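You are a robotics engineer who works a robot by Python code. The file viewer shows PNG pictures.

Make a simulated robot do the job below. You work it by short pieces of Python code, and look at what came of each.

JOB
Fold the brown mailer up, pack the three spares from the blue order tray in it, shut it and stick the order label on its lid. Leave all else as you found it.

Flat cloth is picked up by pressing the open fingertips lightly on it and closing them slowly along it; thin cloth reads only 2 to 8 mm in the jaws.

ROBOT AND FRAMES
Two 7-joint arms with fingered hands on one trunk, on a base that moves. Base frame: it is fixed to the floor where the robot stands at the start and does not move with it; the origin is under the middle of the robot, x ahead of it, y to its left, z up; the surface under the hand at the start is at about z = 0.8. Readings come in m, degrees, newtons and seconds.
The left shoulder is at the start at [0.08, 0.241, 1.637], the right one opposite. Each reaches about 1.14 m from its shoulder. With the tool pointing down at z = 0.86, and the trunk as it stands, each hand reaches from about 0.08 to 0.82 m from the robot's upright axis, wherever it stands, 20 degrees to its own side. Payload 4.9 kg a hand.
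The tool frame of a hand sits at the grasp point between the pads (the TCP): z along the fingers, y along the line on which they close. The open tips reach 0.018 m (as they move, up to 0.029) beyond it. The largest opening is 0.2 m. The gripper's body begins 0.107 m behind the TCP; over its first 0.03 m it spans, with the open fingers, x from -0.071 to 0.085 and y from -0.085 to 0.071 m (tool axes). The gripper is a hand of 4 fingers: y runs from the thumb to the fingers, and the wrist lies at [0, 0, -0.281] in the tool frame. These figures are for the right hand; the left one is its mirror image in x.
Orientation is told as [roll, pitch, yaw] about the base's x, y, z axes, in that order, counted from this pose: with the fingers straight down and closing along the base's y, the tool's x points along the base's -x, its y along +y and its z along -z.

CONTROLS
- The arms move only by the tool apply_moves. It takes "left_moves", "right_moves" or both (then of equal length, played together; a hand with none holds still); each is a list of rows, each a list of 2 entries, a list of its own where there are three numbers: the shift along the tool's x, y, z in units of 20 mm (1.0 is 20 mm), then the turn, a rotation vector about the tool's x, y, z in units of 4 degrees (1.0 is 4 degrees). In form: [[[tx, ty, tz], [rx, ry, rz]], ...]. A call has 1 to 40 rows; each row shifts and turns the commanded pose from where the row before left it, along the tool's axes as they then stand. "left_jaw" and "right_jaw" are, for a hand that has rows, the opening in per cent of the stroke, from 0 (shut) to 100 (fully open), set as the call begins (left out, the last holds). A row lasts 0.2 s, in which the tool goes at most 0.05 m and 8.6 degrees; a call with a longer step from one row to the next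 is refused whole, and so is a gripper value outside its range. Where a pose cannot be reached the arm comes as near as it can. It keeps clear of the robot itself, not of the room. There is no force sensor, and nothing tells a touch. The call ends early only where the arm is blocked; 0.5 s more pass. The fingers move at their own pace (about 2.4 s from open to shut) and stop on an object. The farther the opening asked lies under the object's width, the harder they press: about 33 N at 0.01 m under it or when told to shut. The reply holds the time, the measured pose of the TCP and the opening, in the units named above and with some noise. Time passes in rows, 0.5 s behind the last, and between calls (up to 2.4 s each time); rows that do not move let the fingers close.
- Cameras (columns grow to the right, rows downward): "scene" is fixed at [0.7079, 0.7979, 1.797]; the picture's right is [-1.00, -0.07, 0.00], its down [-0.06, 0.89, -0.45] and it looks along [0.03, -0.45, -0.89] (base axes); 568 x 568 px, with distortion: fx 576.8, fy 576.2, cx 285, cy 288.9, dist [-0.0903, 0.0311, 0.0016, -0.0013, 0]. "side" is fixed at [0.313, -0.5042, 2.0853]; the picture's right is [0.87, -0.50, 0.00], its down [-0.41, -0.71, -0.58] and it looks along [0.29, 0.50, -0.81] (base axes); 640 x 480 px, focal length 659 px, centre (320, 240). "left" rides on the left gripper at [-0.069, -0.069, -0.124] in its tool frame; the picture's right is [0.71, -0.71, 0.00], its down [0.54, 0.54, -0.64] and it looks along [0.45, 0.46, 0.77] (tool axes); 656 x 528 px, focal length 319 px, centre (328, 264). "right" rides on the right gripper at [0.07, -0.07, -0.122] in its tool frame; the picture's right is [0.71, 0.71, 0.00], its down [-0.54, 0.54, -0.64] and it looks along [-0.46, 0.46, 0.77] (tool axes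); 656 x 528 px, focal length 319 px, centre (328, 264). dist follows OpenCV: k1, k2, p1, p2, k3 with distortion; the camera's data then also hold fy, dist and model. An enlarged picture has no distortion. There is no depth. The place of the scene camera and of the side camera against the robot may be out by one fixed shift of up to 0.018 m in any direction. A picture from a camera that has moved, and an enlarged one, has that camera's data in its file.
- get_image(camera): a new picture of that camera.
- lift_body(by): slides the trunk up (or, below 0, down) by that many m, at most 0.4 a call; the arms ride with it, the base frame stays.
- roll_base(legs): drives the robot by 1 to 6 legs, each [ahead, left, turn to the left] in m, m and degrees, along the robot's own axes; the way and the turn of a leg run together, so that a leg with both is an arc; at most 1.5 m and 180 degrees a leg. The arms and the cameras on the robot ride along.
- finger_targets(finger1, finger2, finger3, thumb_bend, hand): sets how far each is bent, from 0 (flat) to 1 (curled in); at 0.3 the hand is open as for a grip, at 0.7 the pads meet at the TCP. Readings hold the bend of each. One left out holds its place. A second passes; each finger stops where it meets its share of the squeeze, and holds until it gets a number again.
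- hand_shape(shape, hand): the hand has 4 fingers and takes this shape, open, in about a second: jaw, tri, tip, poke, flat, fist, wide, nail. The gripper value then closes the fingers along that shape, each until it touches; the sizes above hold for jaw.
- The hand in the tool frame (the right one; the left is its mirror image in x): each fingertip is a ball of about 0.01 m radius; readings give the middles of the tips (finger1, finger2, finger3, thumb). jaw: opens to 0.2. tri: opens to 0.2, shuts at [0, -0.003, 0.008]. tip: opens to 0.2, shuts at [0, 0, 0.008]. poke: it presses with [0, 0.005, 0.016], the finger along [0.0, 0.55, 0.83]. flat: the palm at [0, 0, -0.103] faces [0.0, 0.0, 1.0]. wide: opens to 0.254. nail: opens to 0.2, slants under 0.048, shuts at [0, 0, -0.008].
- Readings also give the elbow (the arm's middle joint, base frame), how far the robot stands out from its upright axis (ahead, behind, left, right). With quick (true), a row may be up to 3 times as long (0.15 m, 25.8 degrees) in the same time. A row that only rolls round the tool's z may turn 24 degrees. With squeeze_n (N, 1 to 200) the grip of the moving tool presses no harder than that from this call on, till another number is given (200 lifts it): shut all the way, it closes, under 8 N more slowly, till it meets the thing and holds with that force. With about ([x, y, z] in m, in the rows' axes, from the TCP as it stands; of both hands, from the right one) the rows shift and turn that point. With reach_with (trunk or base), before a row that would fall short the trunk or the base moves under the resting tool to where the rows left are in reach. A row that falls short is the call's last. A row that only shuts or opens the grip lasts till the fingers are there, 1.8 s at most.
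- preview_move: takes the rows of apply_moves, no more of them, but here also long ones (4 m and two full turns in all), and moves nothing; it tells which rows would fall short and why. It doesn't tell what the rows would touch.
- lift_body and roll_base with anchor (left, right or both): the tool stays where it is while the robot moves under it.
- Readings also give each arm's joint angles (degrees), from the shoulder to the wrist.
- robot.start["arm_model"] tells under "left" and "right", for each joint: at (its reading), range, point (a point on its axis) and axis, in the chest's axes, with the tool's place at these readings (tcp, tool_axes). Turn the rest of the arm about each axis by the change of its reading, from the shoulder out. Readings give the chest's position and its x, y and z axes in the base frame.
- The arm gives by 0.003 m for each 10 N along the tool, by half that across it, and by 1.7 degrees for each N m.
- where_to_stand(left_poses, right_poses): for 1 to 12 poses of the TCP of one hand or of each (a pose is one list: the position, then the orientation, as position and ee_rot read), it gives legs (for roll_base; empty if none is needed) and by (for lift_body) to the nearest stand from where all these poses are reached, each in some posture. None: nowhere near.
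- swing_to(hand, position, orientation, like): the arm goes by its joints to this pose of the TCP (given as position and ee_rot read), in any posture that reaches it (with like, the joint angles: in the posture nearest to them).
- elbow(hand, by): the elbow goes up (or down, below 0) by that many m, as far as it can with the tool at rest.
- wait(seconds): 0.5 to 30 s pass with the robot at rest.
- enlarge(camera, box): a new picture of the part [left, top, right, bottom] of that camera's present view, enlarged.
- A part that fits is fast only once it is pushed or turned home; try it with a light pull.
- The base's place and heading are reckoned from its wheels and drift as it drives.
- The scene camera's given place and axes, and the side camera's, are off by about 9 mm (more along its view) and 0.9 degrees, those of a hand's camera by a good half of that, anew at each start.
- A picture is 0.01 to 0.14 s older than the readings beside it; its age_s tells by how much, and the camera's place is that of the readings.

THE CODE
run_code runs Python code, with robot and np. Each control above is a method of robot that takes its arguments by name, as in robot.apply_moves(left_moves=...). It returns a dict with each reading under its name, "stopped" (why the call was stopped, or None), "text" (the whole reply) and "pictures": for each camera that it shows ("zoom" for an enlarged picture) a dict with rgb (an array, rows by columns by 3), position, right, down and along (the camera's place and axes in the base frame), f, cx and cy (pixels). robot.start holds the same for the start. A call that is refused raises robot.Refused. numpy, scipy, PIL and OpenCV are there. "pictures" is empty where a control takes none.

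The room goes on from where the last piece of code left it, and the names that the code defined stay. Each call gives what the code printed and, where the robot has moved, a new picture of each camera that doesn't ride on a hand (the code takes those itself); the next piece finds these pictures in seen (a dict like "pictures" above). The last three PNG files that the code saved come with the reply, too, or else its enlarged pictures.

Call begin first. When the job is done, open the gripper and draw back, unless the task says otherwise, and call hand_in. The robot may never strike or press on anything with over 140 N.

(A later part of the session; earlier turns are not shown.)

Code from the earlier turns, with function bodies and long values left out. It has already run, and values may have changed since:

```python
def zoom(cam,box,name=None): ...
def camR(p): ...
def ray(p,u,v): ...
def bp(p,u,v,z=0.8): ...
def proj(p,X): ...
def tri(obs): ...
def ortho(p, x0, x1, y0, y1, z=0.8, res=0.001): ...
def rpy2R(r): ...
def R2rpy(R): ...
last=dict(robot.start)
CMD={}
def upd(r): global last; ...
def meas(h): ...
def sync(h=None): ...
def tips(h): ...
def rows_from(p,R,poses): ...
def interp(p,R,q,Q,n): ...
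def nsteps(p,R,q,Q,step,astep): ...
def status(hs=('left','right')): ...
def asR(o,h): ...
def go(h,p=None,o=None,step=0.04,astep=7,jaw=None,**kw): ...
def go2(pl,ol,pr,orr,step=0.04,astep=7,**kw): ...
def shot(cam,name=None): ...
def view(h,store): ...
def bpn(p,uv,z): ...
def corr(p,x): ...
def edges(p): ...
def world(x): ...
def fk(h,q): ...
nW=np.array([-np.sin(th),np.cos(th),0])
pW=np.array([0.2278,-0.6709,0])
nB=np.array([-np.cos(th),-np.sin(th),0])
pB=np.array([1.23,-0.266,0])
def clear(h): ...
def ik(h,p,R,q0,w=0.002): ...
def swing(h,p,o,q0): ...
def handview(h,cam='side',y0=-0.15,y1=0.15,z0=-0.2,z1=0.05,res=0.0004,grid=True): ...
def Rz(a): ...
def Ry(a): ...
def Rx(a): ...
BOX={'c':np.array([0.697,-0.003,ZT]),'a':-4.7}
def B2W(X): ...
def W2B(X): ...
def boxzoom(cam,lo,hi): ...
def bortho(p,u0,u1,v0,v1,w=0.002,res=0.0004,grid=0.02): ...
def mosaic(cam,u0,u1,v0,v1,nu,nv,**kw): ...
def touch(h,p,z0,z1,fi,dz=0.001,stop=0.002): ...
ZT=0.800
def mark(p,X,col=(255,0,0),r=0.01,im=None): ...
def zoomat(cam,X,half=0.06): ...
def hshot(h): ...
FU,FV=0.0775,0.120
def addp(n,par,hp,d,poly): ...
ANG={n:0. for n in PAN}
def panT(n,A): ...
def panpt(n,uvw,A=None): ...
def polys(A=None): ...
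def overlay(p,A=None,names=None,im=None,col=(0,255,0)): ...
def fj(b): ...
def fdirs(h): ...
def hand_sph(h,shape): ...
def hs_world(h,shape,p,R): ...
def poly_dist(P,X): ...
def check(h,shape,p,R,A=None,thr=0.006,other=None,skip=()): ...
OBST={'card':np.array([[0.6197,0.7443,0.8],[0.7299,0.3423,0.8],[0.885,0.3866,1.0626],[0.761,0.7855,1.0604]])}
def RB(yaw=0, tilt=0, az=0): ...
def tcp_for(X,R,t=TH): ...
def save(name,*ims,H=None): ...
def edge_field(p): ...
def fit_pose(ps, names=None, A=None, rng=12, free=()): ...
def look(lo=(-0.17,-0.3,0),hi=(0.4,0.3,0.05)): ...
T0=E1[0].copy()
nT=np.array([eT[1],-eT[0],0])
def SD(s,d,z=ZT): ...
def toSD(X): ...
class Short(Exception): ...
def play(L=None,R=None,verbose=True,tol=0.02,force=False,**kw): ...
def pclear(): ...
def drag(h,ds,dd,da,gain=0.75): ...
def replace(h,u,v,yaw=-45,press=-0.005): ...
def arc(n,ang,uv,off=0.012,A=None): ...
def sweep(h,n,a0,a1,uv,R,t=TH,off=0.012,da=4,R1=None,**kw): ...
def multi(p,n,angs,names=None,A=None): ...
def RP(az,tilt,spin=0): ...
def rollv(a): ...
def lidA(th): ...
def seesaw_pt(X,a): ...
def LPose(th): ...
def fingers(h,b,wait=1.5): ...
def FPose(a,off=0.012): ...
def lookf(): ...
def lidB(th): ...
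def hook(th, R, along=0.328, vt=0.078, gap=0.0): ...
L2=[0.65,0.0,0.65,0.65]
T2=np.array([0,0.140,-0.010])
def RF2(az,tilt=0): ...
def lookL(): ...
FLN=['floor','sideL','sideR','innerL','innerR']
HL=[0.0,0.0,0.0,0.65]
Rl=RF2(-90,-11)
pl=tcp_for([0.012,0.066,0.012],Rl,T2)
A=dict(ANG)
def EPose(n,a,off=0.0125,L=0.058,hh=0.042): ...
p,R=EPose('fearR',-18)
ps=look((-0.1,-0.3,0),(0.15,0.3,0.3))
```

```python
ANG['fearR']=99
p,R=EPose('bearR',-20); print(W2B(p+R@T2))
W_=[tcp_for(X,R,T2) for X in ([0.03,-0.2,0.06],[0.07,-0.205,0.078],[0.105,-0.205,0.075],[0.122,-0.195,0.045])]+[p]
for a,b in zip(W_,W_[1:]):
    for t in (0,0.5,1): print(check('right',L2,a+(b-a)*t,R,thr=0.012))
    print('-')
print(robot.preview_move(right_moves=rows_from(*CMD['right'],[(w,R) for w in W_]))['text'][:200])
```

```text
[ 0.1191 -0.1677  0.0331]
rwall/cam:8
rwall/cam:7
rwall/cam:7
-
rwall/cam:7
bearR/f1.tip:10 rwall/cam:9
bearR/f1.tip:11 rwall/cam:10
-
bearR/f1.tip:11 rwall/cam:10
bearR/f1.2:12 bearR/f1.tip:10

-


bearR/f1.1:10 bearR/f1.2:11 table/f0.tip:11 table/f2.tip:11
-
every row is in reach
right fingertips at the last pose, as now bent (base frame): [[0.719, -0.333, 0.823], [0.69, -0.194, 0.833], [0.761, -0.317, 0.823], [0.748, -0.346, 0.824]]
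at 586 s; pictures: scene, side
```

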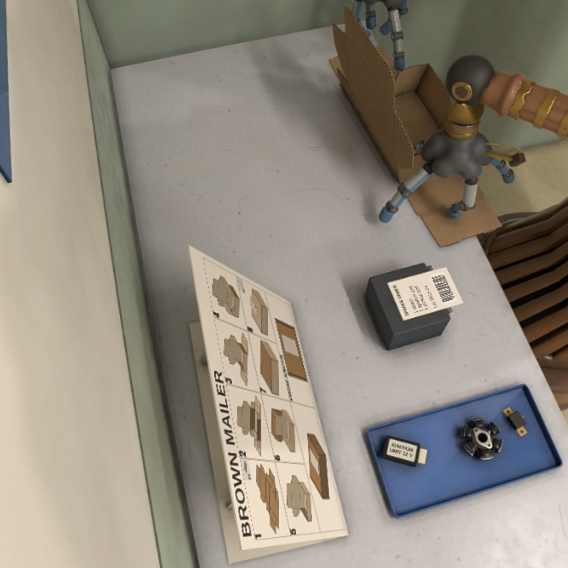

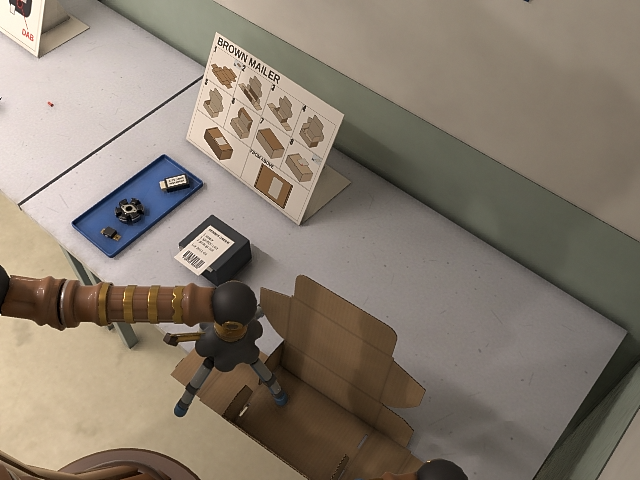

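```python
Rw=RF2(70,-5)
W_=[tcp_for(X,Rw,T2) for X in ([0.03,-0.2,0.06],[0.07,-0.205,0.078],[0.108,-0.205,0.075],[0.125,-0.195,0.045])]
for w in W_: print(check('right',L2,w,Rw,thr=0.012)); go('right',w,Rw,step=0.015,verbose=False)
go('right',p,R,step=0.01)
play(R=[EPose('bearR',a) for a in np.arange(-15,130.1,4)])
play(R=[EPose('bearR',a,0.014) for a in np.arange(124,50,-6)]); upd(robot.wait(seconds=1)); ANG['bearR']=90
go('right',CMD['right'][0]+Rz(BOX['a'])@[-0.05,-0.02,0.06],step=0.02); clear('right')
ps=look((-0.1,-0.3,0),(0.15,0.3,0.3)); fit_pose(ps,names=FLN+['back','lid','tuck','flapL','flapR'],free=['back','lid'],rng=10); print(toSD(B2W([[0,0.25,0],[0,0,0],[0,-0.25,0]])))
save('a.png',overlay(boxzoom('scene',(-0.1,-0.3,0),(0.1,0.2,0.1))),overlay(boxzoom('side',(-0.1,-0.3,0),(0.1,0.2,0.1))),H=750)
```

```text
right p [ 0.742  -0.3265  0.8305] rpy [-3.0, 0.1, 21.1] err mm [ 2.5 -1.2  0. ] deg [-0.   0.1  0. ] w 0.0165
right p [ 0.5629 -0.2969  0.8532] rpy [-3.0, 0.2, -8.4] err mm [1.  1.  0.3] deg [0.  0.2 0.1] w 0.0165
right p [ 0.6531 -0.3558  0.8481] rpy [-3.2, 0.3, 9.9] err mm [ 1.5  1.7 -0.6] deg [-0.2  0.3  0.1] w 0.0165
right p [ 0.6156 -0.3971  0.9093] rpy [-3.2, 0.2, 9.8] err mm [ 0.9 -0.3  0.6] deg [-0.2  0.2 -0. ] w 0.0165
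right elbow [ 0.2178 -0.2462  1.1872] wall clr elbow 0.404 wrist 0.146 q [-5.2, 13.1, 24.8, 84.0, -8.3, -94.4, -119.7]
pose [ 0.5101 -0.0929 24.9518 74.2326  5.3743] n 265 med 0.35
[[0.6959 0.0141]
 [0.447  0.0378]
 [0.1981 0.0615]]
at 605 s; pictures: scene, side, a.png
```

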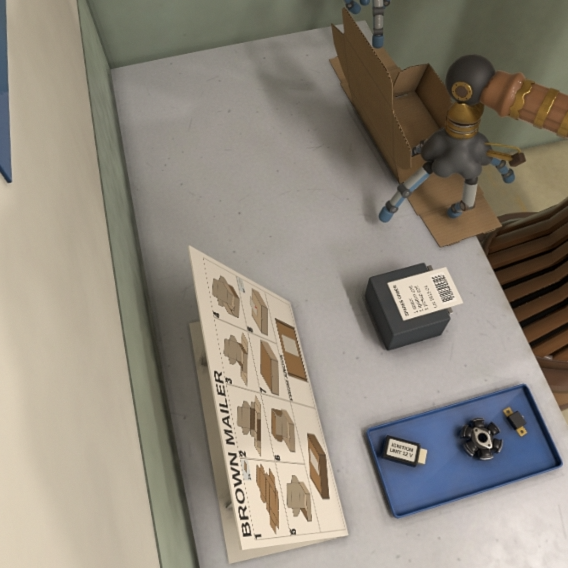

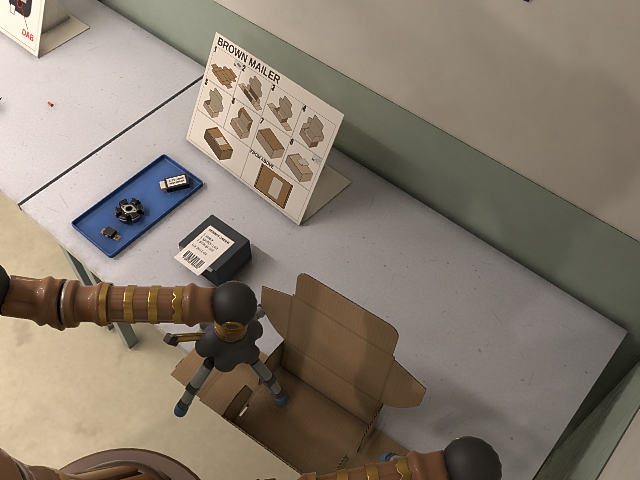

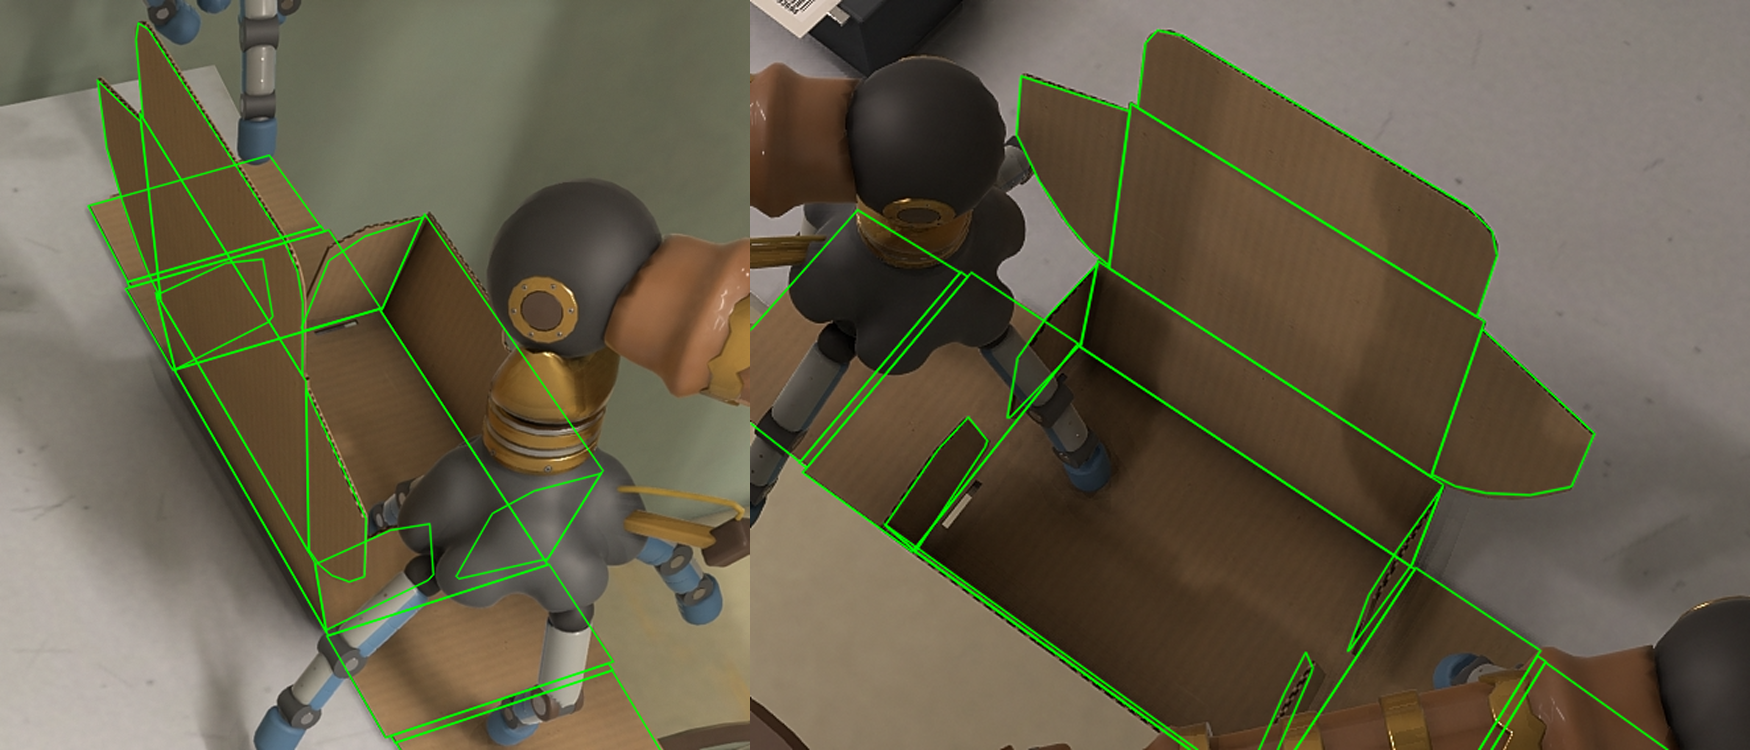

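```python
ANG.update(bearR=88,fearR=95)
Rb=RF2(116,-3)
def BP(a): return tcp_for(arc('back',a,(FU+0.056,-0.095),0.0125),Rb,T2),Rb
for a in (60,74,83,93): print(a,check('right',L2,*BP(a),dict(ANG,back=max(a,74.2)),thr=0.012))
W_=[(tcp_for([0.06,-0.2,0.07],RF2(80,-4),T2),RF2(80,-4)),(tcp_for([0.12,-0.195,0.06],RF2(100,-4),T2),RF2(100,-4)),(tcp_for([0.13,-0.15,0.05],Rb,T2),Rb),BP(60)]
def checkpath(h,shape,W,A=None,thr=0.008,**kw):
    p0,R0_=CMD[h]
    for i,(p,R) in enumerate(W):
        out=set()
        for q,Q in interp(p0,R0_,p,R,nsteps(p0,R0_,p,R,0.012,5)):
            c=check(h,shape,q,Q,A,thr=thr,**kw)
            if c: out|=set(c.split())
        best={}
        for o in out: k,v=o.split(':'); best[k]=min(best.get(k,99),int(v))
        print('leg',i,best); p0,R0_=p,R
checkpath('right',L2,W_)
```

```text
60 back/f1.1:11 back/f1.2:10 lid/f1.1:11 lid/f1.2:10 flapR/f1.1:11 flapR/f1.2:12 flapR/palm:-4
74 back/f1.1:2 back/f1.2:-3 back/f1.tip:1 lid/f1.1:-2 lid/f1.2:-3 bearR/f1.1:6 bearR/f1.2:5 flapR/f1.0:2 flapR/f1.1:-2 flapR/f1.2:-1 flapR/palm:-15
83 back/f1.1:6 back/f1.2:0 back/f1.tip:1 lid/f1.1:3 lid/f1.2:1 bearR/f1.1:9 bearR/f1.2:7 flapR/f1.1:3 flapR/f1.2:2 flapR/palm:1
93 back/f1.1:11 back/f1.2:2 back/f1.tip:1 lid/f1.1:9 lid/f1.2:5 bearR/f1.2:11 flapR/f1.1:9 flapR/f1.2:7
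leg 0 {}
leg 1 {}
leg 2 {}
leg 3 {'flapR/palm': -4}
at 605 s; pictures: none, as the robot has not moved
```

```python
Rb=RF2(124,5)
for a in (60,74,83,94): print(a,check('right',L2,*BP(a),dict(ANG,back=max(a,74.2)),thr=0.006))
W_=[(tcp_for([0.06,-0.2,0.07],RF2(80,-4),T2),RF2(80,-4)),(tcp_for([0.12,-0.195,0.06],RF2(100,-4),T2),RF2(100,-4)),(tcp_for([0.13,-0.15,0.05],Rb,T2),Rb),BP(60)]
checkpath('right',L2,W_)
print(robot.preview_move(right_moves=rows_from(*CMD['right'],W_+[BP(94)]))['text'][:300])
```

```text
60 table/f0.tip:2 table/f2.tip:2 table/f3.tip:0
74 back/f1.1:5 back/f1.2:0 back/f1.tip:1 lid/f1.1:3 lid/f1.2:1 bearR/f1.2:5 flapR/f1.1:3 flapR/f1.2:1
83 back/f1.2:1 back/f1.tip:1 lid/f1.2:4 flapR/f1.2:5
94 back/f1.2:3 back/f1.tip:1
leg 0 {}
leg 1 {}
leg 2 {'table/f3.tip': 7}
leg 3 {'table/f2.tip': 2, 'table/f3.tip': 0, 'table/f3.2': 6, 'table/f0.tip': 2}
right hand would fall short: row 3, 4 (row 3: the arm is stretched; short by 0.064 m and 17.0 degrees; another posture of the arm reaches the last pose; with reach_with the robot looks for a place from which the rows are in reach)
right fingertips at the last pose, as now bent (base frame): [[0.735,
at 605 s; pictures: scene, side
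```

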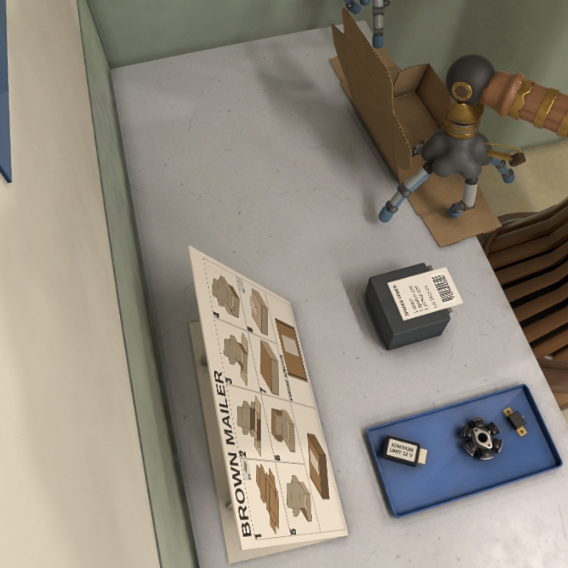

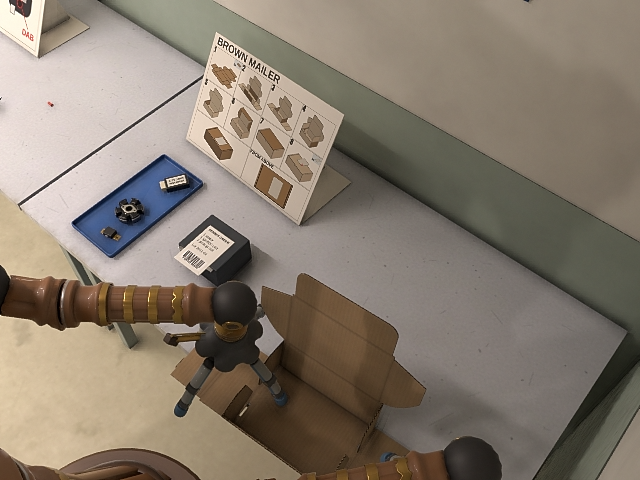

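```python
Rb=RF2(103,9)
def BP(a): return tcp_for(arc('back',a,(FU+0.068,-0.103),0.0125),Rb,T2),Rb
for a in (64,74,83,94): print(a,check('right',L2,*BP(a),dict(ANG,back=max(a,74.2)),thr=0.006))
W_=[(tcp_for([0.06,-0.195,0.075],RF2(78,-4),T2),RF2(78,-4)),(tcp_for([0.12,-0.19,0.07],RF2(92,-2),T2),RF2(92,-2)),(tcp_for([0.125,-0.14,0.062],Rb,T2),Rb),BP(64)]
checkpath('right',L2,W_)
t=robot.preview_move(right_moves=rows_from(*CMD['right'],W_+[BP(94)]))['text']; print(t[:300])
if 'every row' in t:
    for w in W_: go('right',*w,step=0.015,verbose=False)
    play(R=[BP(a) for a in np.arange(66,94.1,2)]); ANG['back']=90
    i1=multi(boxzoom('side',(0,-0.13,0),(0.1,0.2,0.1)),'back',[80,90],['back','bearL','bearR'])
    play(R=[BP(a) for a in np.arange(90,69,-4)])
    for w in W_[::-1][1:]: go('right',*w,step=0.02,verbose=False)
    ANG['back']=88; ps=look((-0.1,-0.3,0),(0.15,0.3,0.3)); fit_pose(ps,names=FLN+['back','lid','tuck','flapL','flapR'],free=['back','lid'],rng=10)
    save('a.png',i1,multi(boxzoom('side',(0,-0.13,0),(0.1,0.2,0.1)),'back',[80,90],['back','bearL','bearR']),overlay(ps[1]))
```

```text
64 table/f0.tip:6 table/f2.tip:6 table/f3.tip:2
74 back/f1.2:-2 back/f1.tip:1 lid/f1.2:-1 bearR/f1.2:0 flapR/f1.0:-0 flapR/f1.1:-2 flapR/f1.2:-2
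83 back/f1.2:0 back/f1.tip:0 lid/f1.2:1 bearR/f1.2:2 flapR/f1.1:3 flapR/f1.2:1
94 back/f1.2:2 back/f1.tip:0 lid/f1.2:3 bearR/f1.2:5 flapR/f1.2:4
leg 0 {}
leg 1 {}
leg 2 {'table/f3.tip': 8}
leg 3 {'table/f0.tip': 6, 'table/f2.tip': 6, 'table/f3.tip': 2}
right hand would fall short: row 3 (row 3: the arm is stretched; short by 0.023 m and 5.0 degrees; another posture of the arm reaches the last pose; with reach_with the robot looks for a place from which the rows are in reach)
right fingertips at the last pose, as now bent (base frame): [[0.697, -0.
at 605 s; pictures: scene, side
```

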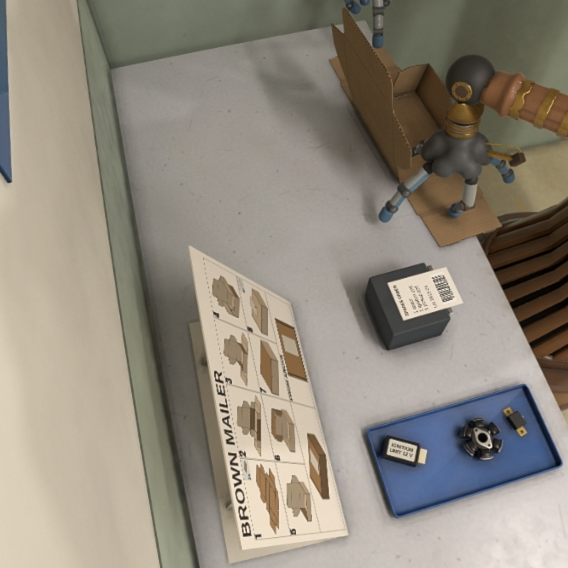

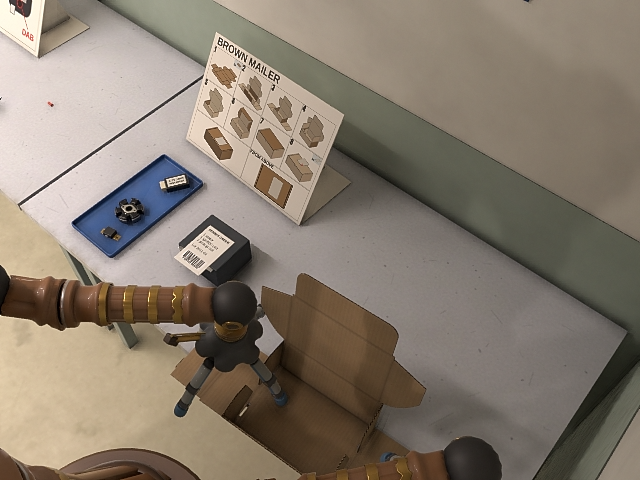

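```python
r=upd(robot.lift_body(by=-0.06,anchor='both')); print(r['stopped'],r['chest position']); status(); clear('left')
t=robot.preview_move(right_moves=rows_from(*CMD['right'],W_+[BP(94)]))['text']; print(t[:200])
if 'every row' in t:
    for w in W_: go('right',*w,step=0.015,verbose=False)
    play(R=[BP(a) for a in np.arange(66,94.1,2)]); ANG['back']=90
    i1=multi(boxzoom('side',(0,-0.13,0),(0.1,0.2,0.1)),'back',[80,90],['back','bearL','bearR'])
    play(R=[BP(a) for a in np.arange(90,69,-4)])
    for w in W_[::-1][1:]: go('right',*w,step=0.02,verbose=False)
    ANG['back']=88; ps=look((-0.1,-0.3,0),(0.15,0.3,0.3)); fit_pose(ps,names=FLN+['back','lid','tuck','flapL','flapR'],free=['back','lid'],rng=10)
    save('a.png',i1,multi(boxzoom('side',(0,-0.13,0),(0.1,0.2,0.1)),'back',[80,90],['back','bearL','bearR']),overlay(ps[1]))
```

```text
None [0.0039, -0.0018, 1.5575]
left p [0.4371 0.0996 0.8265] rpy [-10.8, -0.1, -155.2] err mm [ 3.1 -2.3  4.6] deg [-2.9 -1.2  0.2] w 0.1275
right p [ 0.6164 -0.397   0.9094] rpy [-3.2, 0.1, 9.8] err mm [ 1.7 -0.2  0.7] deg [-0.2  0.1 -0. ] w 0.0165
left elbow [0.0945 0.2527 1.1077] wall clr elbow 0.916 wrist 0.606 q [-54.4, -4.9, 25.7, 99.3, -4.3, -103.5, -37.2]
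every row is in reach
right fingertips at the last pose, as now bent (base frame): [[0.696, -0.272, 0.83], [0.632, -0.152, 0.868], [0.732, -0.244, 0.83], [0.728, -0.275, 0.826]]
right p [ 0.7147 -0.2594  0.8372] rpy [9.0, 0.2, 37.6] err mm [-0.2 -1.2 -0.7] deg [-0.1  0.2 -0.4] w 0.0165
right p [ 0.739  -0.2482  0.8295] rpy [9.1, 0.1, 38.1] err mm [-0.7 -1.5  0.7] deg [0.  0.1 0.1] w 0.0165
pose [ 0.5077 -0.0934 23.8913 87.3721  4.126 ] n 212 med 0.3
at 624 s; pictures: scene, side, a.png
```

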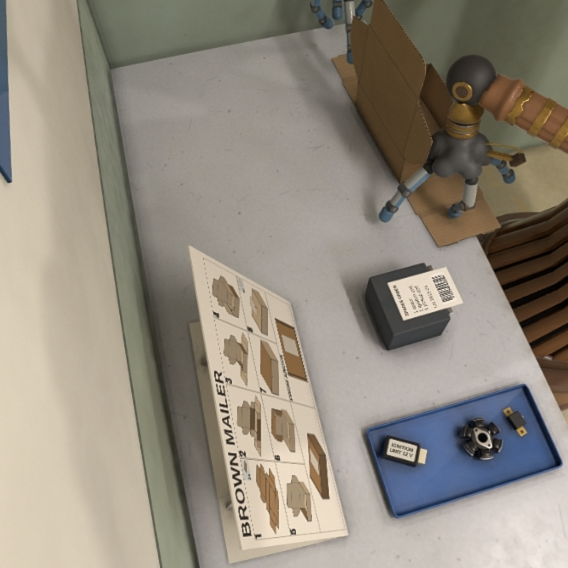

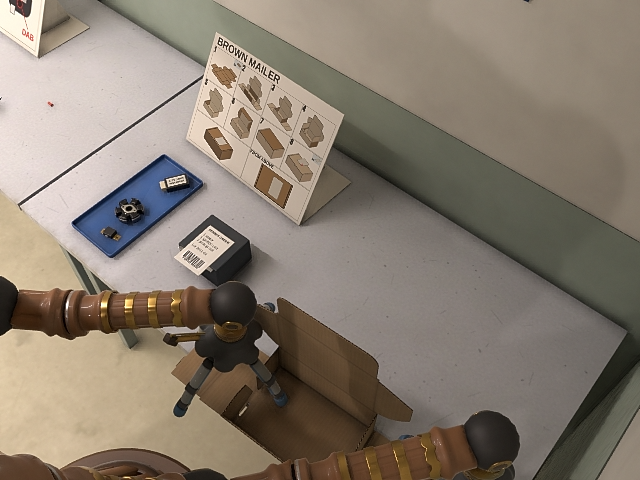

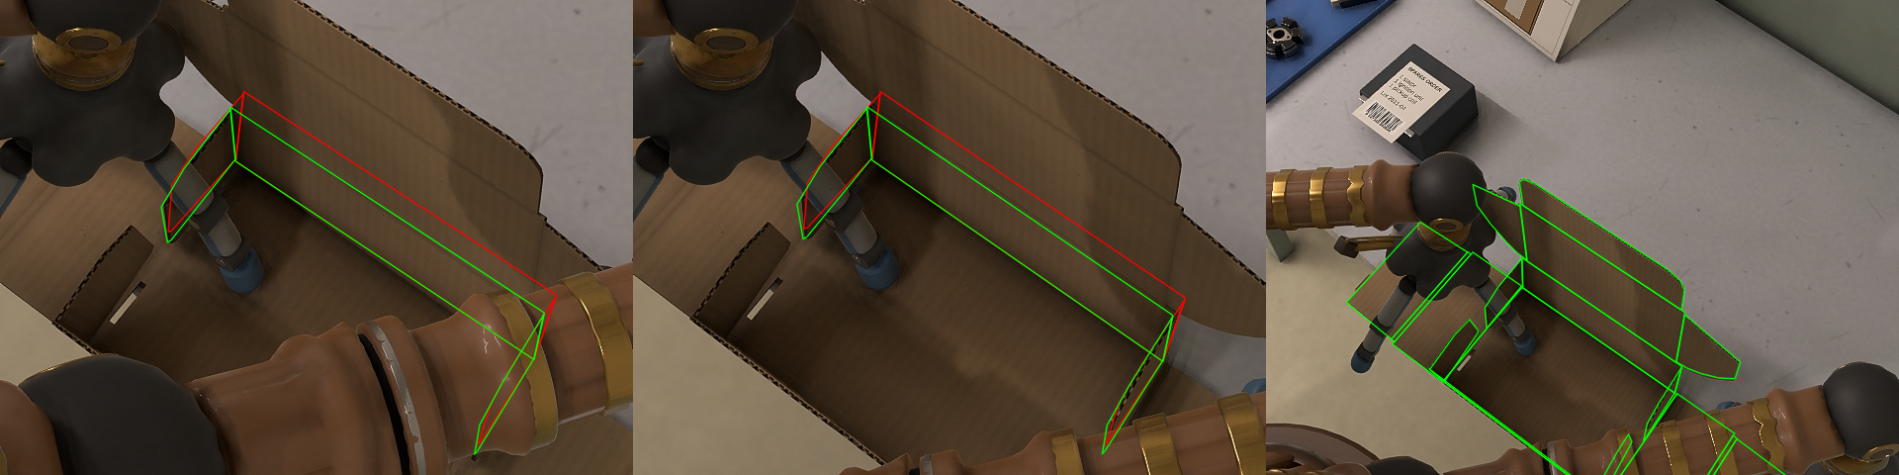

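```python
go('right',B2W([0.0,-0.31,0.13]),RF2(60,0)); r=upd(robot.lift_body(by=0.06,anchor='both')); print(r['stopped'])
upd(robot.hand_shape(shape='poke',hand='right'))
Ry_=RB(-45,0,0)
W_=[(tcp_for([0.098,-0.268,0.09],Ry_),Ry_),(tcp_for([0.098,-0.268,0.0115],Ry_),Ry_),(tcp_for([0.058,-0.268,0.0115],Ry_),Ry_)]
checkpath('right','poke',W_)
go('right',*W_[0]); go('right',*W_[1],step=0.01); go('right',*W_[2],step=0.003); clear('right')
go('right',CMD['right'][0]+Rz(BOX['a'])@[0.008,0,0.0]); go('right',CMD['right'][0]+[0,0,0.05],step=0.02); go('right',B2W([-0.1,-0.28,0.12]),RP(0,25))
BOX['a']-=3; BOX['c']=B2W([-0.004,0,0])
ps=look((-0.1,-0.3,0),(0.15,0.3,0.3)); fit_pose(ps,names=FLN+['back','lid','tuck','flapL','flapR'],free=['back','lid'],rng=14); print(toSD(B2W([[0,0.25,0],[0,0,0],[0,-0.25,0]])))
save('a.png',*[overlay(p) for p in ps],H=700)
```

```text
right p [ 0.632  -0.3768  0.9308] rpy [-0.3, 0.0, -5.7] err mm [-1.3  0.   0.8] deg [-0.3  0.   0.4] w 0.0165
None
leg 0 {}
leg 1 {'table/f3.tip': 0}
leg 2 {'innerR/f3.2': 6, 'innerR/f3.tip': -2, 'table/f3.tip': 0}
right p [ 0.7062 -0.3019  0.8994] rpy [-0.1, 0.3, -20.9] err mm [ 0.3 -3.2  1.4] deg [0.  0.3 0.2] w 0.0
right p [ 0.7035 -0.2989  0.8204] rpy [0.0, 0.2, -20.9] err mm [-2.4 -0.2  0.9] deg [0.1 0.2 0.2] w 0.0
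right p [ 0.669  -0.3153  0.8207] rpy [0.1, 0.2, -20.8] err mm [-0.3 -0.4  1.2] deg [0.2 0.2 0.3] w 0.0
right elbow [ 0.2768 -0.222   1.2084] wall clr elbow 0.407 wrist 0.189 q [-11.3, 21.4, 29.2, 61.5, -10.3, -80.5, -83.7]
right p [ 0.6752 -0.3123  0.8242] rpy [-0.1, 0.3, -20.9] err mm [-1.4 -0.6  4.7] deg [0.  0.3 0.2] w 0.0
right p [ 0.6746 -0.3116  0.8716] rpy [0.0, 0.1, -20.7] err mm [-2.   0.1  2.1] deg [0.  0.1 0.4] w 0.0
right p [ 0.5288 -0.3892  0.9217] rpy [25.1, -0.3, -66.2] err mm [-0.9  0.7  1.7] deg [-0.2 -0.2 -0.1] w 0.0
pose [ 0.5078 -0.0934 23.9019 87.4495  4.0508] n 226 med 0.22
[[0.6966 0.0164]
 [0.4474 0.0355]
 [0.1981 0.0546]]
at 639 s; pictures: scene, side, a.png
```

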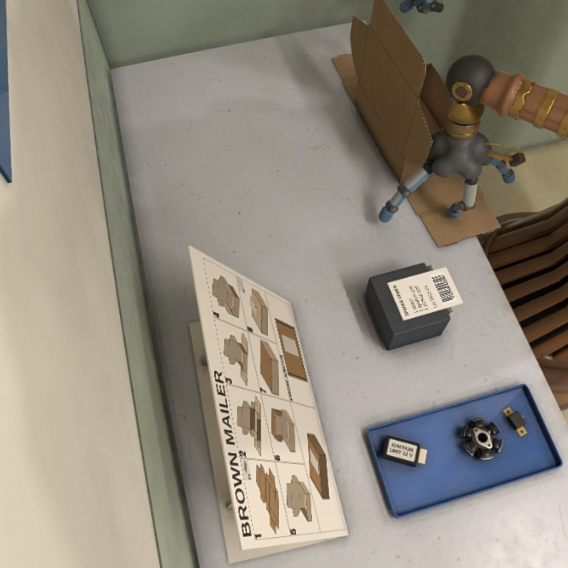

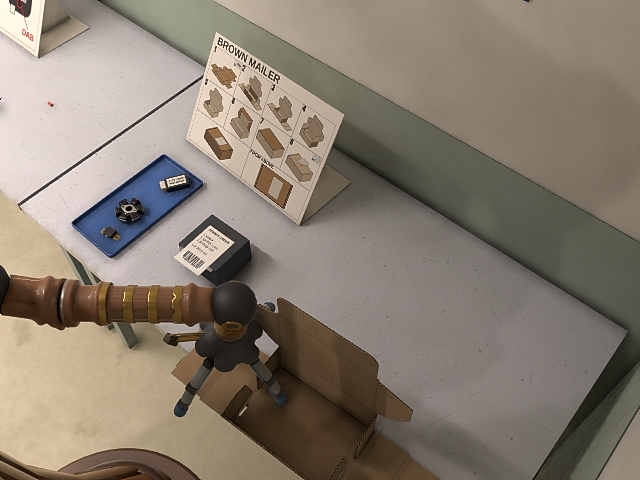

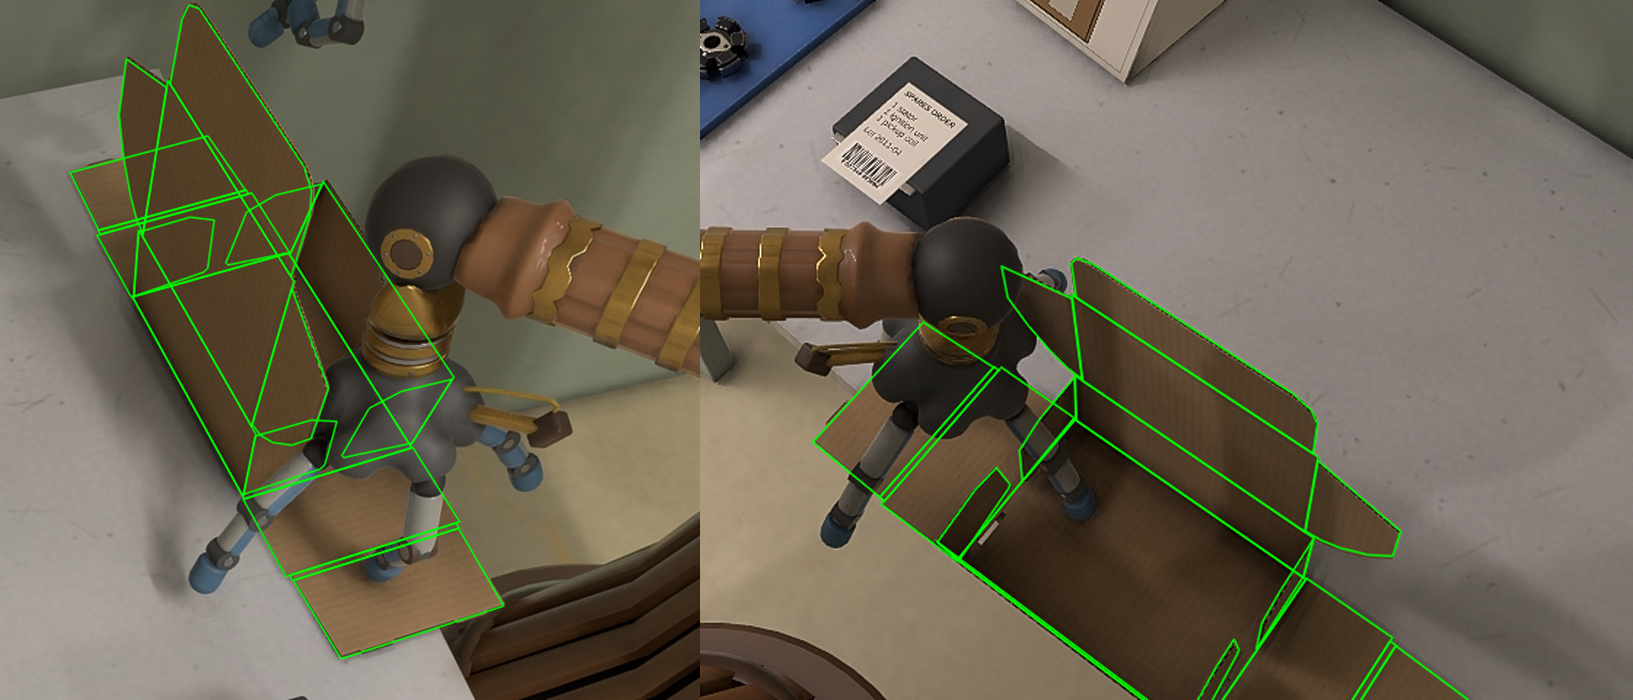

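```python
Rf=RP(0,40)
def FP(a): return tcp_for(arc('front',a,(-0.143,-0.03),0.0125),Rf),Rf
W_=[(tcp_for([-0.15,-0.15,0.12],Rf),Rf),(tcp_for([-0.14,-0.03,0.07],Rf),Rf),FP(68)]
checkpath('right','poke',W_,other=('left',HL,*meas('left')))
for w in W_: go('right',*w,verbose=False)
play(R=[FP(a) for a in np.arange(70,97.1,2)]); play(R=[FP(a) for a in np.arange(92,60,-5)])
ANG['front']=87
ps=look((-0.1,-0.3,0),(0.15,0.3,0.3)); fit_pose(ps,names=FLN+['back','lid','tuck','flapL','flapR'],free=['back','lid'],rng=8); print(toSD(B2W([[0,0.25,0],[0,0,0],[0,-0.19,0]])))
save('a.png',*[multi(p,'front',[80,90],['front','fearL','fearR']) for p in look((-0.1,-0.15,0),(0.0,0.15,0.09))],H=650)
```

```text
leg 0 {}
leg 1 {}
leg 2 {}
right p [ 0.4377 -0.157   0.8732] rpy [39.6, -0.1, -66.2] err mm [-1.6 -0.5 -0.4] deg [-0.3  0.3 -0.1] w 0.0
right p [ 0.4058 -0.17    0.86  ] rpy [39.7, 0.0, -66.2] err mm [-0.4  1.2  0.9] deg [-0.1  0.3 -0.1] w 0.0
pose [ 0.5084 -0.0933 24.0538 87.2789  4.0455] n 239 med 0.23
[[0.6965 0.0163]
 [0.4472 0.0361]
 [0.2578 0.0511]]
at 648 s; pictures: scene, side, a.png
```

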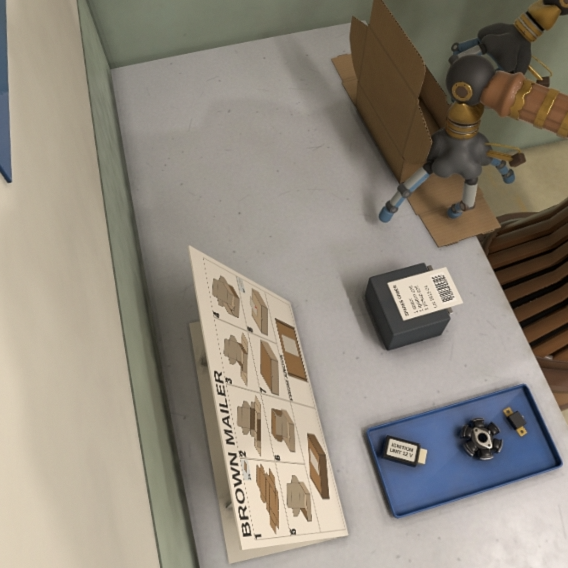

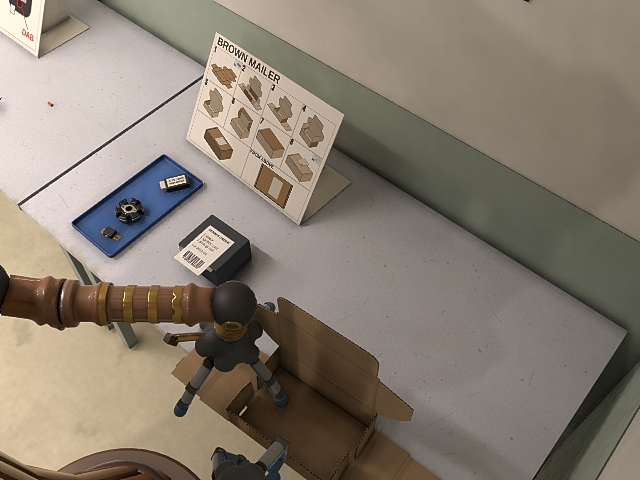

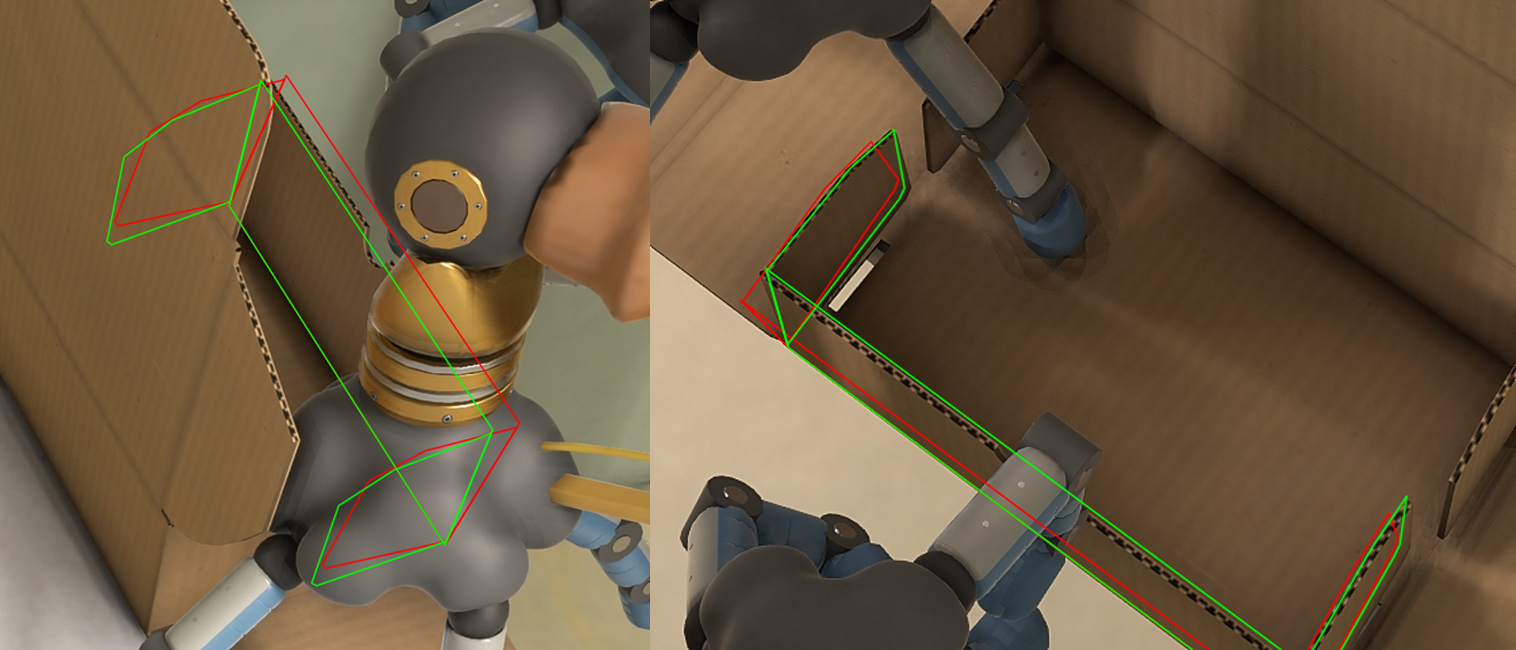

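```python
ANG['front']=87
def check(h,shape,p,R,A=None,thr=0.006,other=None,skip=()):
    X,r,lab=hs_world(h,shape,np.array(p),R); out={}
    def add(n,d):
        for i in np.where(d<thr)[0]:
            k=(n,lab[i]); out[k]=min(out.get(k,9),d[i])
    for n,P in polys(A).items():
        if n not in skip: add(n,poly_dist(P,X)-r-0.001)
    dd=-((X-T0)@nT); hh=X[:,2]-ZT
    add('table',np.where((dd>0)&(hh>0),np.hypot(dd,hh),np.maximum(dd,hh))-r); add('rwall',(X-pW)@nW-r-0.02); add('bwall',(X-pB)@nB-r-0.02)
    for n,P in OBST.items(): add(n,poly_dist(P,X)-r-0.012)
    if other is not None:
        Y,r2,l2=hs_world(*other); D=np.linalg.norm(X[:,None]-Y[None],axis=2)-r[:,None]-r2[None]; add('hand',D.min(1)-0.01)
    return ' '.join('%s/%s:%.0f'%(k[0],k[1],v*1000) for k,v in out.items())
Rp=RP(12,48)
def SP(a): return tcp_for(arc('sideR',a,(np.interp(a,[0,18,30],[-0.068,-0.068,-0.06]),-0.19),0.014),Rp),Rp
W_=[(tcp_for([-0.13,-0.19,0.05],Rp),Rp),(tcp_for([-0.11,-0.19,-0.024],Rp),Rp),(tcp_for([-0.069,-0.19,-0.024],Rp),Rp)]
checkpath('right','poke',W_)
for a in (0,10,20,30,40,52): print(a,check('right','poke',*SP(a),dict(ANG,sideR=a)))
```

```text
leg 0 {}
leg 1 {}
leg 2 {'table/f3.tip': 7, 'innerR/f2.1': 6, 'innerR/f2.2': 1}
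0 sideR/f3.2:-0 sideR/f3.tip:2 stripR/f3.2:3 innerR/f2.2:6 table/f3.tip:6
10 sideR/f3.2:0 sideR/f3.tip:2 stripR/f3.2:4 innerR/f2.1:4 innerR/f2.2:0 table/f3.tip:6
20 sideR/f3.2:0 sideR/f3.tip:2 stripR/f3.2:4 innerR/f2.1:5 innerR/f2.2:3
30 sideR/f3.2:0 sideR/f3.tip:2 stripR/f3.2:2 innerR/f2.2:4 innerR/f2.tip:3 innerR/f3.2:6
40 sideR/f3.2:1 sideR/f3.tip:2 stripR/f3.2:3
52 sideR/f3.2:2 sideR/f3.tip:2 stripR/f3.2:4
at 648 s; pictures: none, as the robot has not moved
```

```python
Rp=RP(3,50)
W_=[(tcp_for([-0.13,-0.19,0.05],Rp),Rp),(tcp_for([-0.11,-0.19,-0.024],Rp),Rp),(tcp_for([-0.069,-0.19,-0.024],Rp),Rp)]
checkpath('right','poke',W_)
def SP(a): return tcp_for(arc('sideR',a,(np.interp(a,[0,18,30],[-0.068,-0.068,-0.063]),-0.19),0.014),Rp),Rp
for a in (0,10,20,30,40,55): print(a,check('right','poke',*SP(a),dict(ANG,sideR=a),thr=0.004))
go('right',*W_[0]); go('right',*W_[1],step=0.02); go('right',*W_[2],step=0.008); clear('right')
play(R=[SP(a) for a in np.arange(-4,56.1,2.5)]); status(['left'])
i1=overlay(boxzoom('scene',(-0.1,-0.3,0),(0.1,0.1,0.15)),dict(ANG,sideR=55))
play(R=[SP(a) for a in np.arange(50,14,-4)]); go('right',CMD['right'][0]+Rz(BOX['a'])@[-0.05,0,0],step=0.015); upd(robot.wait(seconds=1))
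ANG['sideR']=28
save('a.png',i1,multi(boxzoom('scene',(-0.1,-0.3,0),(0.1,-0.1,0.1)),'sideR',[20,30,40],['sideR','innerR']),multi(hshot('right'),'sideR',[20,30,40],['sideR','innerR']))
```

```text
leg 0 {}
leg 1 {}
leg 2 {'table/f3.tip': 7}
0 sideR/f3.2:-0 sideR/f3.tip:2
10 sideR/f3.2:0 sideR/f3.tip:2
20 sideR/f3.2:0 sideR/f3.tip:2
30 sideR/f3.2:-0 sideR/f3.tip:2
40 sideR/f3.2:0 sideR/f3.tip:2
55 front/f0.2:4 sideR/f3.2:1 sideR/f3.tip:2
right p [ 0.4611 -0.3213  0.854 ] rpy [50.0, -0.1, -62.7] err mm [-0.6  1.2 -1.1] deg [-0.1 -0.   0.2] w 0.0
right p [ 0.4789 -0.3144  0.7802] rpy [50.1, -0.1, -62.6] err mm [-1.1 -0.  -0.9] deg [-0.  -0.1  0.3] w 0.0
right p [ 0.5172 -0.2972  0.7815] rpy [49.9, -0.1, -62.7] err mm [-0.2  0.5  0.4] deg [-0.1  0.   0.2] w 0.0
right elbow [-0.0147 -0.3155  1.1843] wall clr elbow 0.416 wrist 0.227 q [-27.2, -19.9, 34.6, 79.3, 69.9, -34.6, -79.7]
right p [ 0.5145 -0.2769  0.8552] rpy [50.0, -0.1, -62.7] err mm [-0.5  0.8 -1.1] deg [-0.1 -0.   0.2] w 0.0
left p [0.4368 0.0999 0.8262] rpy [-10.8, -0.1, -155.2] err mm [ 2.8 -2.   4.3] deg [-2.9 -1.2  0.2] w 0.1275
right p [ 0.5188 -0.2984  0.8155] rpy [50.0, -0.1, -62.7] err mm [ 0.1 -0.3  1. ] deg [-0.1 -0.   0.2] w 0.0
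right p [ 0.4721 -0.3195  0.8146] rpy [49.9, -0.2, -62.7] err mm [-0.9 -1.   0.1] deg [-0.2 -0.   0.2] w 0.0
at 664 s; pictures: scene, side, a.png
```

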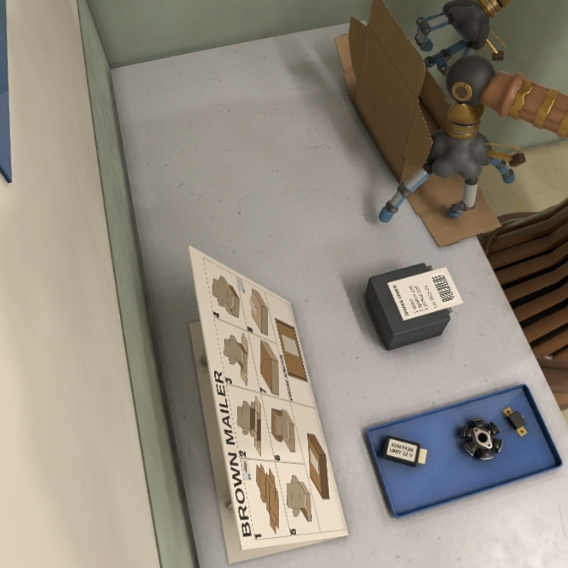

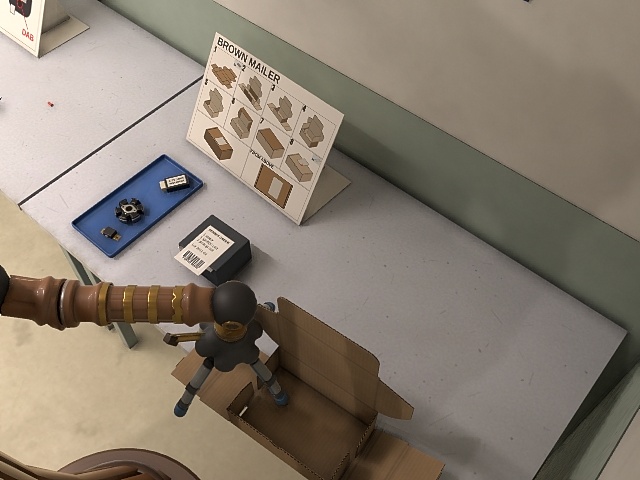

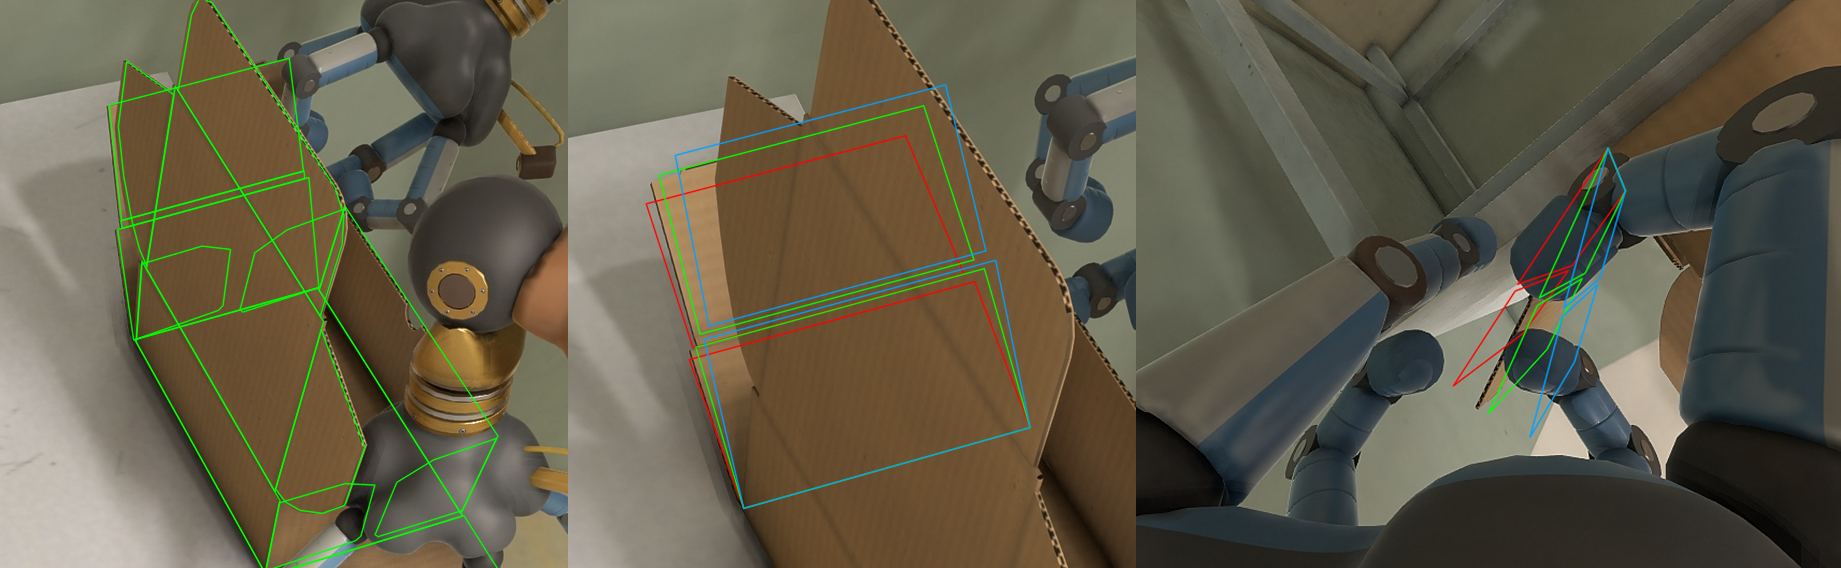

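```python
def rollA(S,t):
    # t: 28..91 side wall rises; beyond that the roll angle grows
    side=min(t,91); phi=np.interp(t,[28,45,91],[0,10,14]) if t<=91 else 14+(t-91)
    return dict(ANG,**{'side'+S:side,'strip'+S:phi/2,'inner'+S:phi/2})
def RollPose(S,t,off=0.0135,uu=-0.028):
    s=1 if S=='L' else -1; A=rollA(S,t)
    az=-s*np.interp(t,[20,60,91,190],[48,60,70,70]); tl=np.interp(t,[20,60,91,140,190],[32,35,32,18,2]); R=RP(az,tl)
    return tcp_for(panpt('inner'+S,[uu,s*np.interp(t,[28,60,120],[0.275,0.272,0.268]),0.001-off],A),R),R
for t in (20,28,40,60,75,91,110,130,150,167,187):
    A=rollA('R',max(t,28)); print(t,round(A['stripR']*2),W2B(RollPose('R',t)[0]),check('right','poke',*RollPose('R',t),A,other=('left',HL,*meas('left')),thr=0.008))
save('a.png',multi(boxzoom('side',(0.05,-0.19,0.08),(0.1,-0.09,0.23)),'flapR',[-10,0,10],['flapR','lid']),multi(boxzoom('scene',(0.05,-0.19,0.08),(0.1,-0.09,0.23)),'flapR',[-10,0,10],['flapR','lid']),H=600)
```

```text
20 0 [-0.0308 -0.2734  0.0481] innerR/f0.2:-7 innerR/f0.tip:-10 innerR/f1.tip:7 rwall/wrist:-6
28 0 [-0.0307 -0.2665  0.0686] innerR/f3.2:0 innerR/f3.tip:1 rwall/wrist:-5
40 7 [-0.0306 -0.2455  0.1036] innerR/f0.2:7 innerR/f0.tip:8 innerR/f3.2:3 innerR/f3.tip:2 rwall/wrist:8
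60 11 [-0.0303 -0.2007  0.1403] innerR/f3.2:7 innerR/f3.tip:2
75 13 [-0.0299 -0.1622  0.1552] innerR/f3.tip:1
91 14 [-0.0294 -0.1187  0.159 ] innerR/f3.tip:1
110 33 [-0.0292 -0.0973  0.1536] innerR/f3.tip:2
130 53 [-0.029  -0.0777  0.1418] innerR/f3.tip:2
150 73 [-0.0287 -0.0627  0.1247] innerR/f3.tip:1
167 90 [-0.0284 -0.0551  0.1071] innerR/f3.tip:2
187 110 [-0.0281 -0.0531  0.085 ] innerR/f3.2:7 innerR/f3.tip:1
at 664 s; pictures: a.png
```

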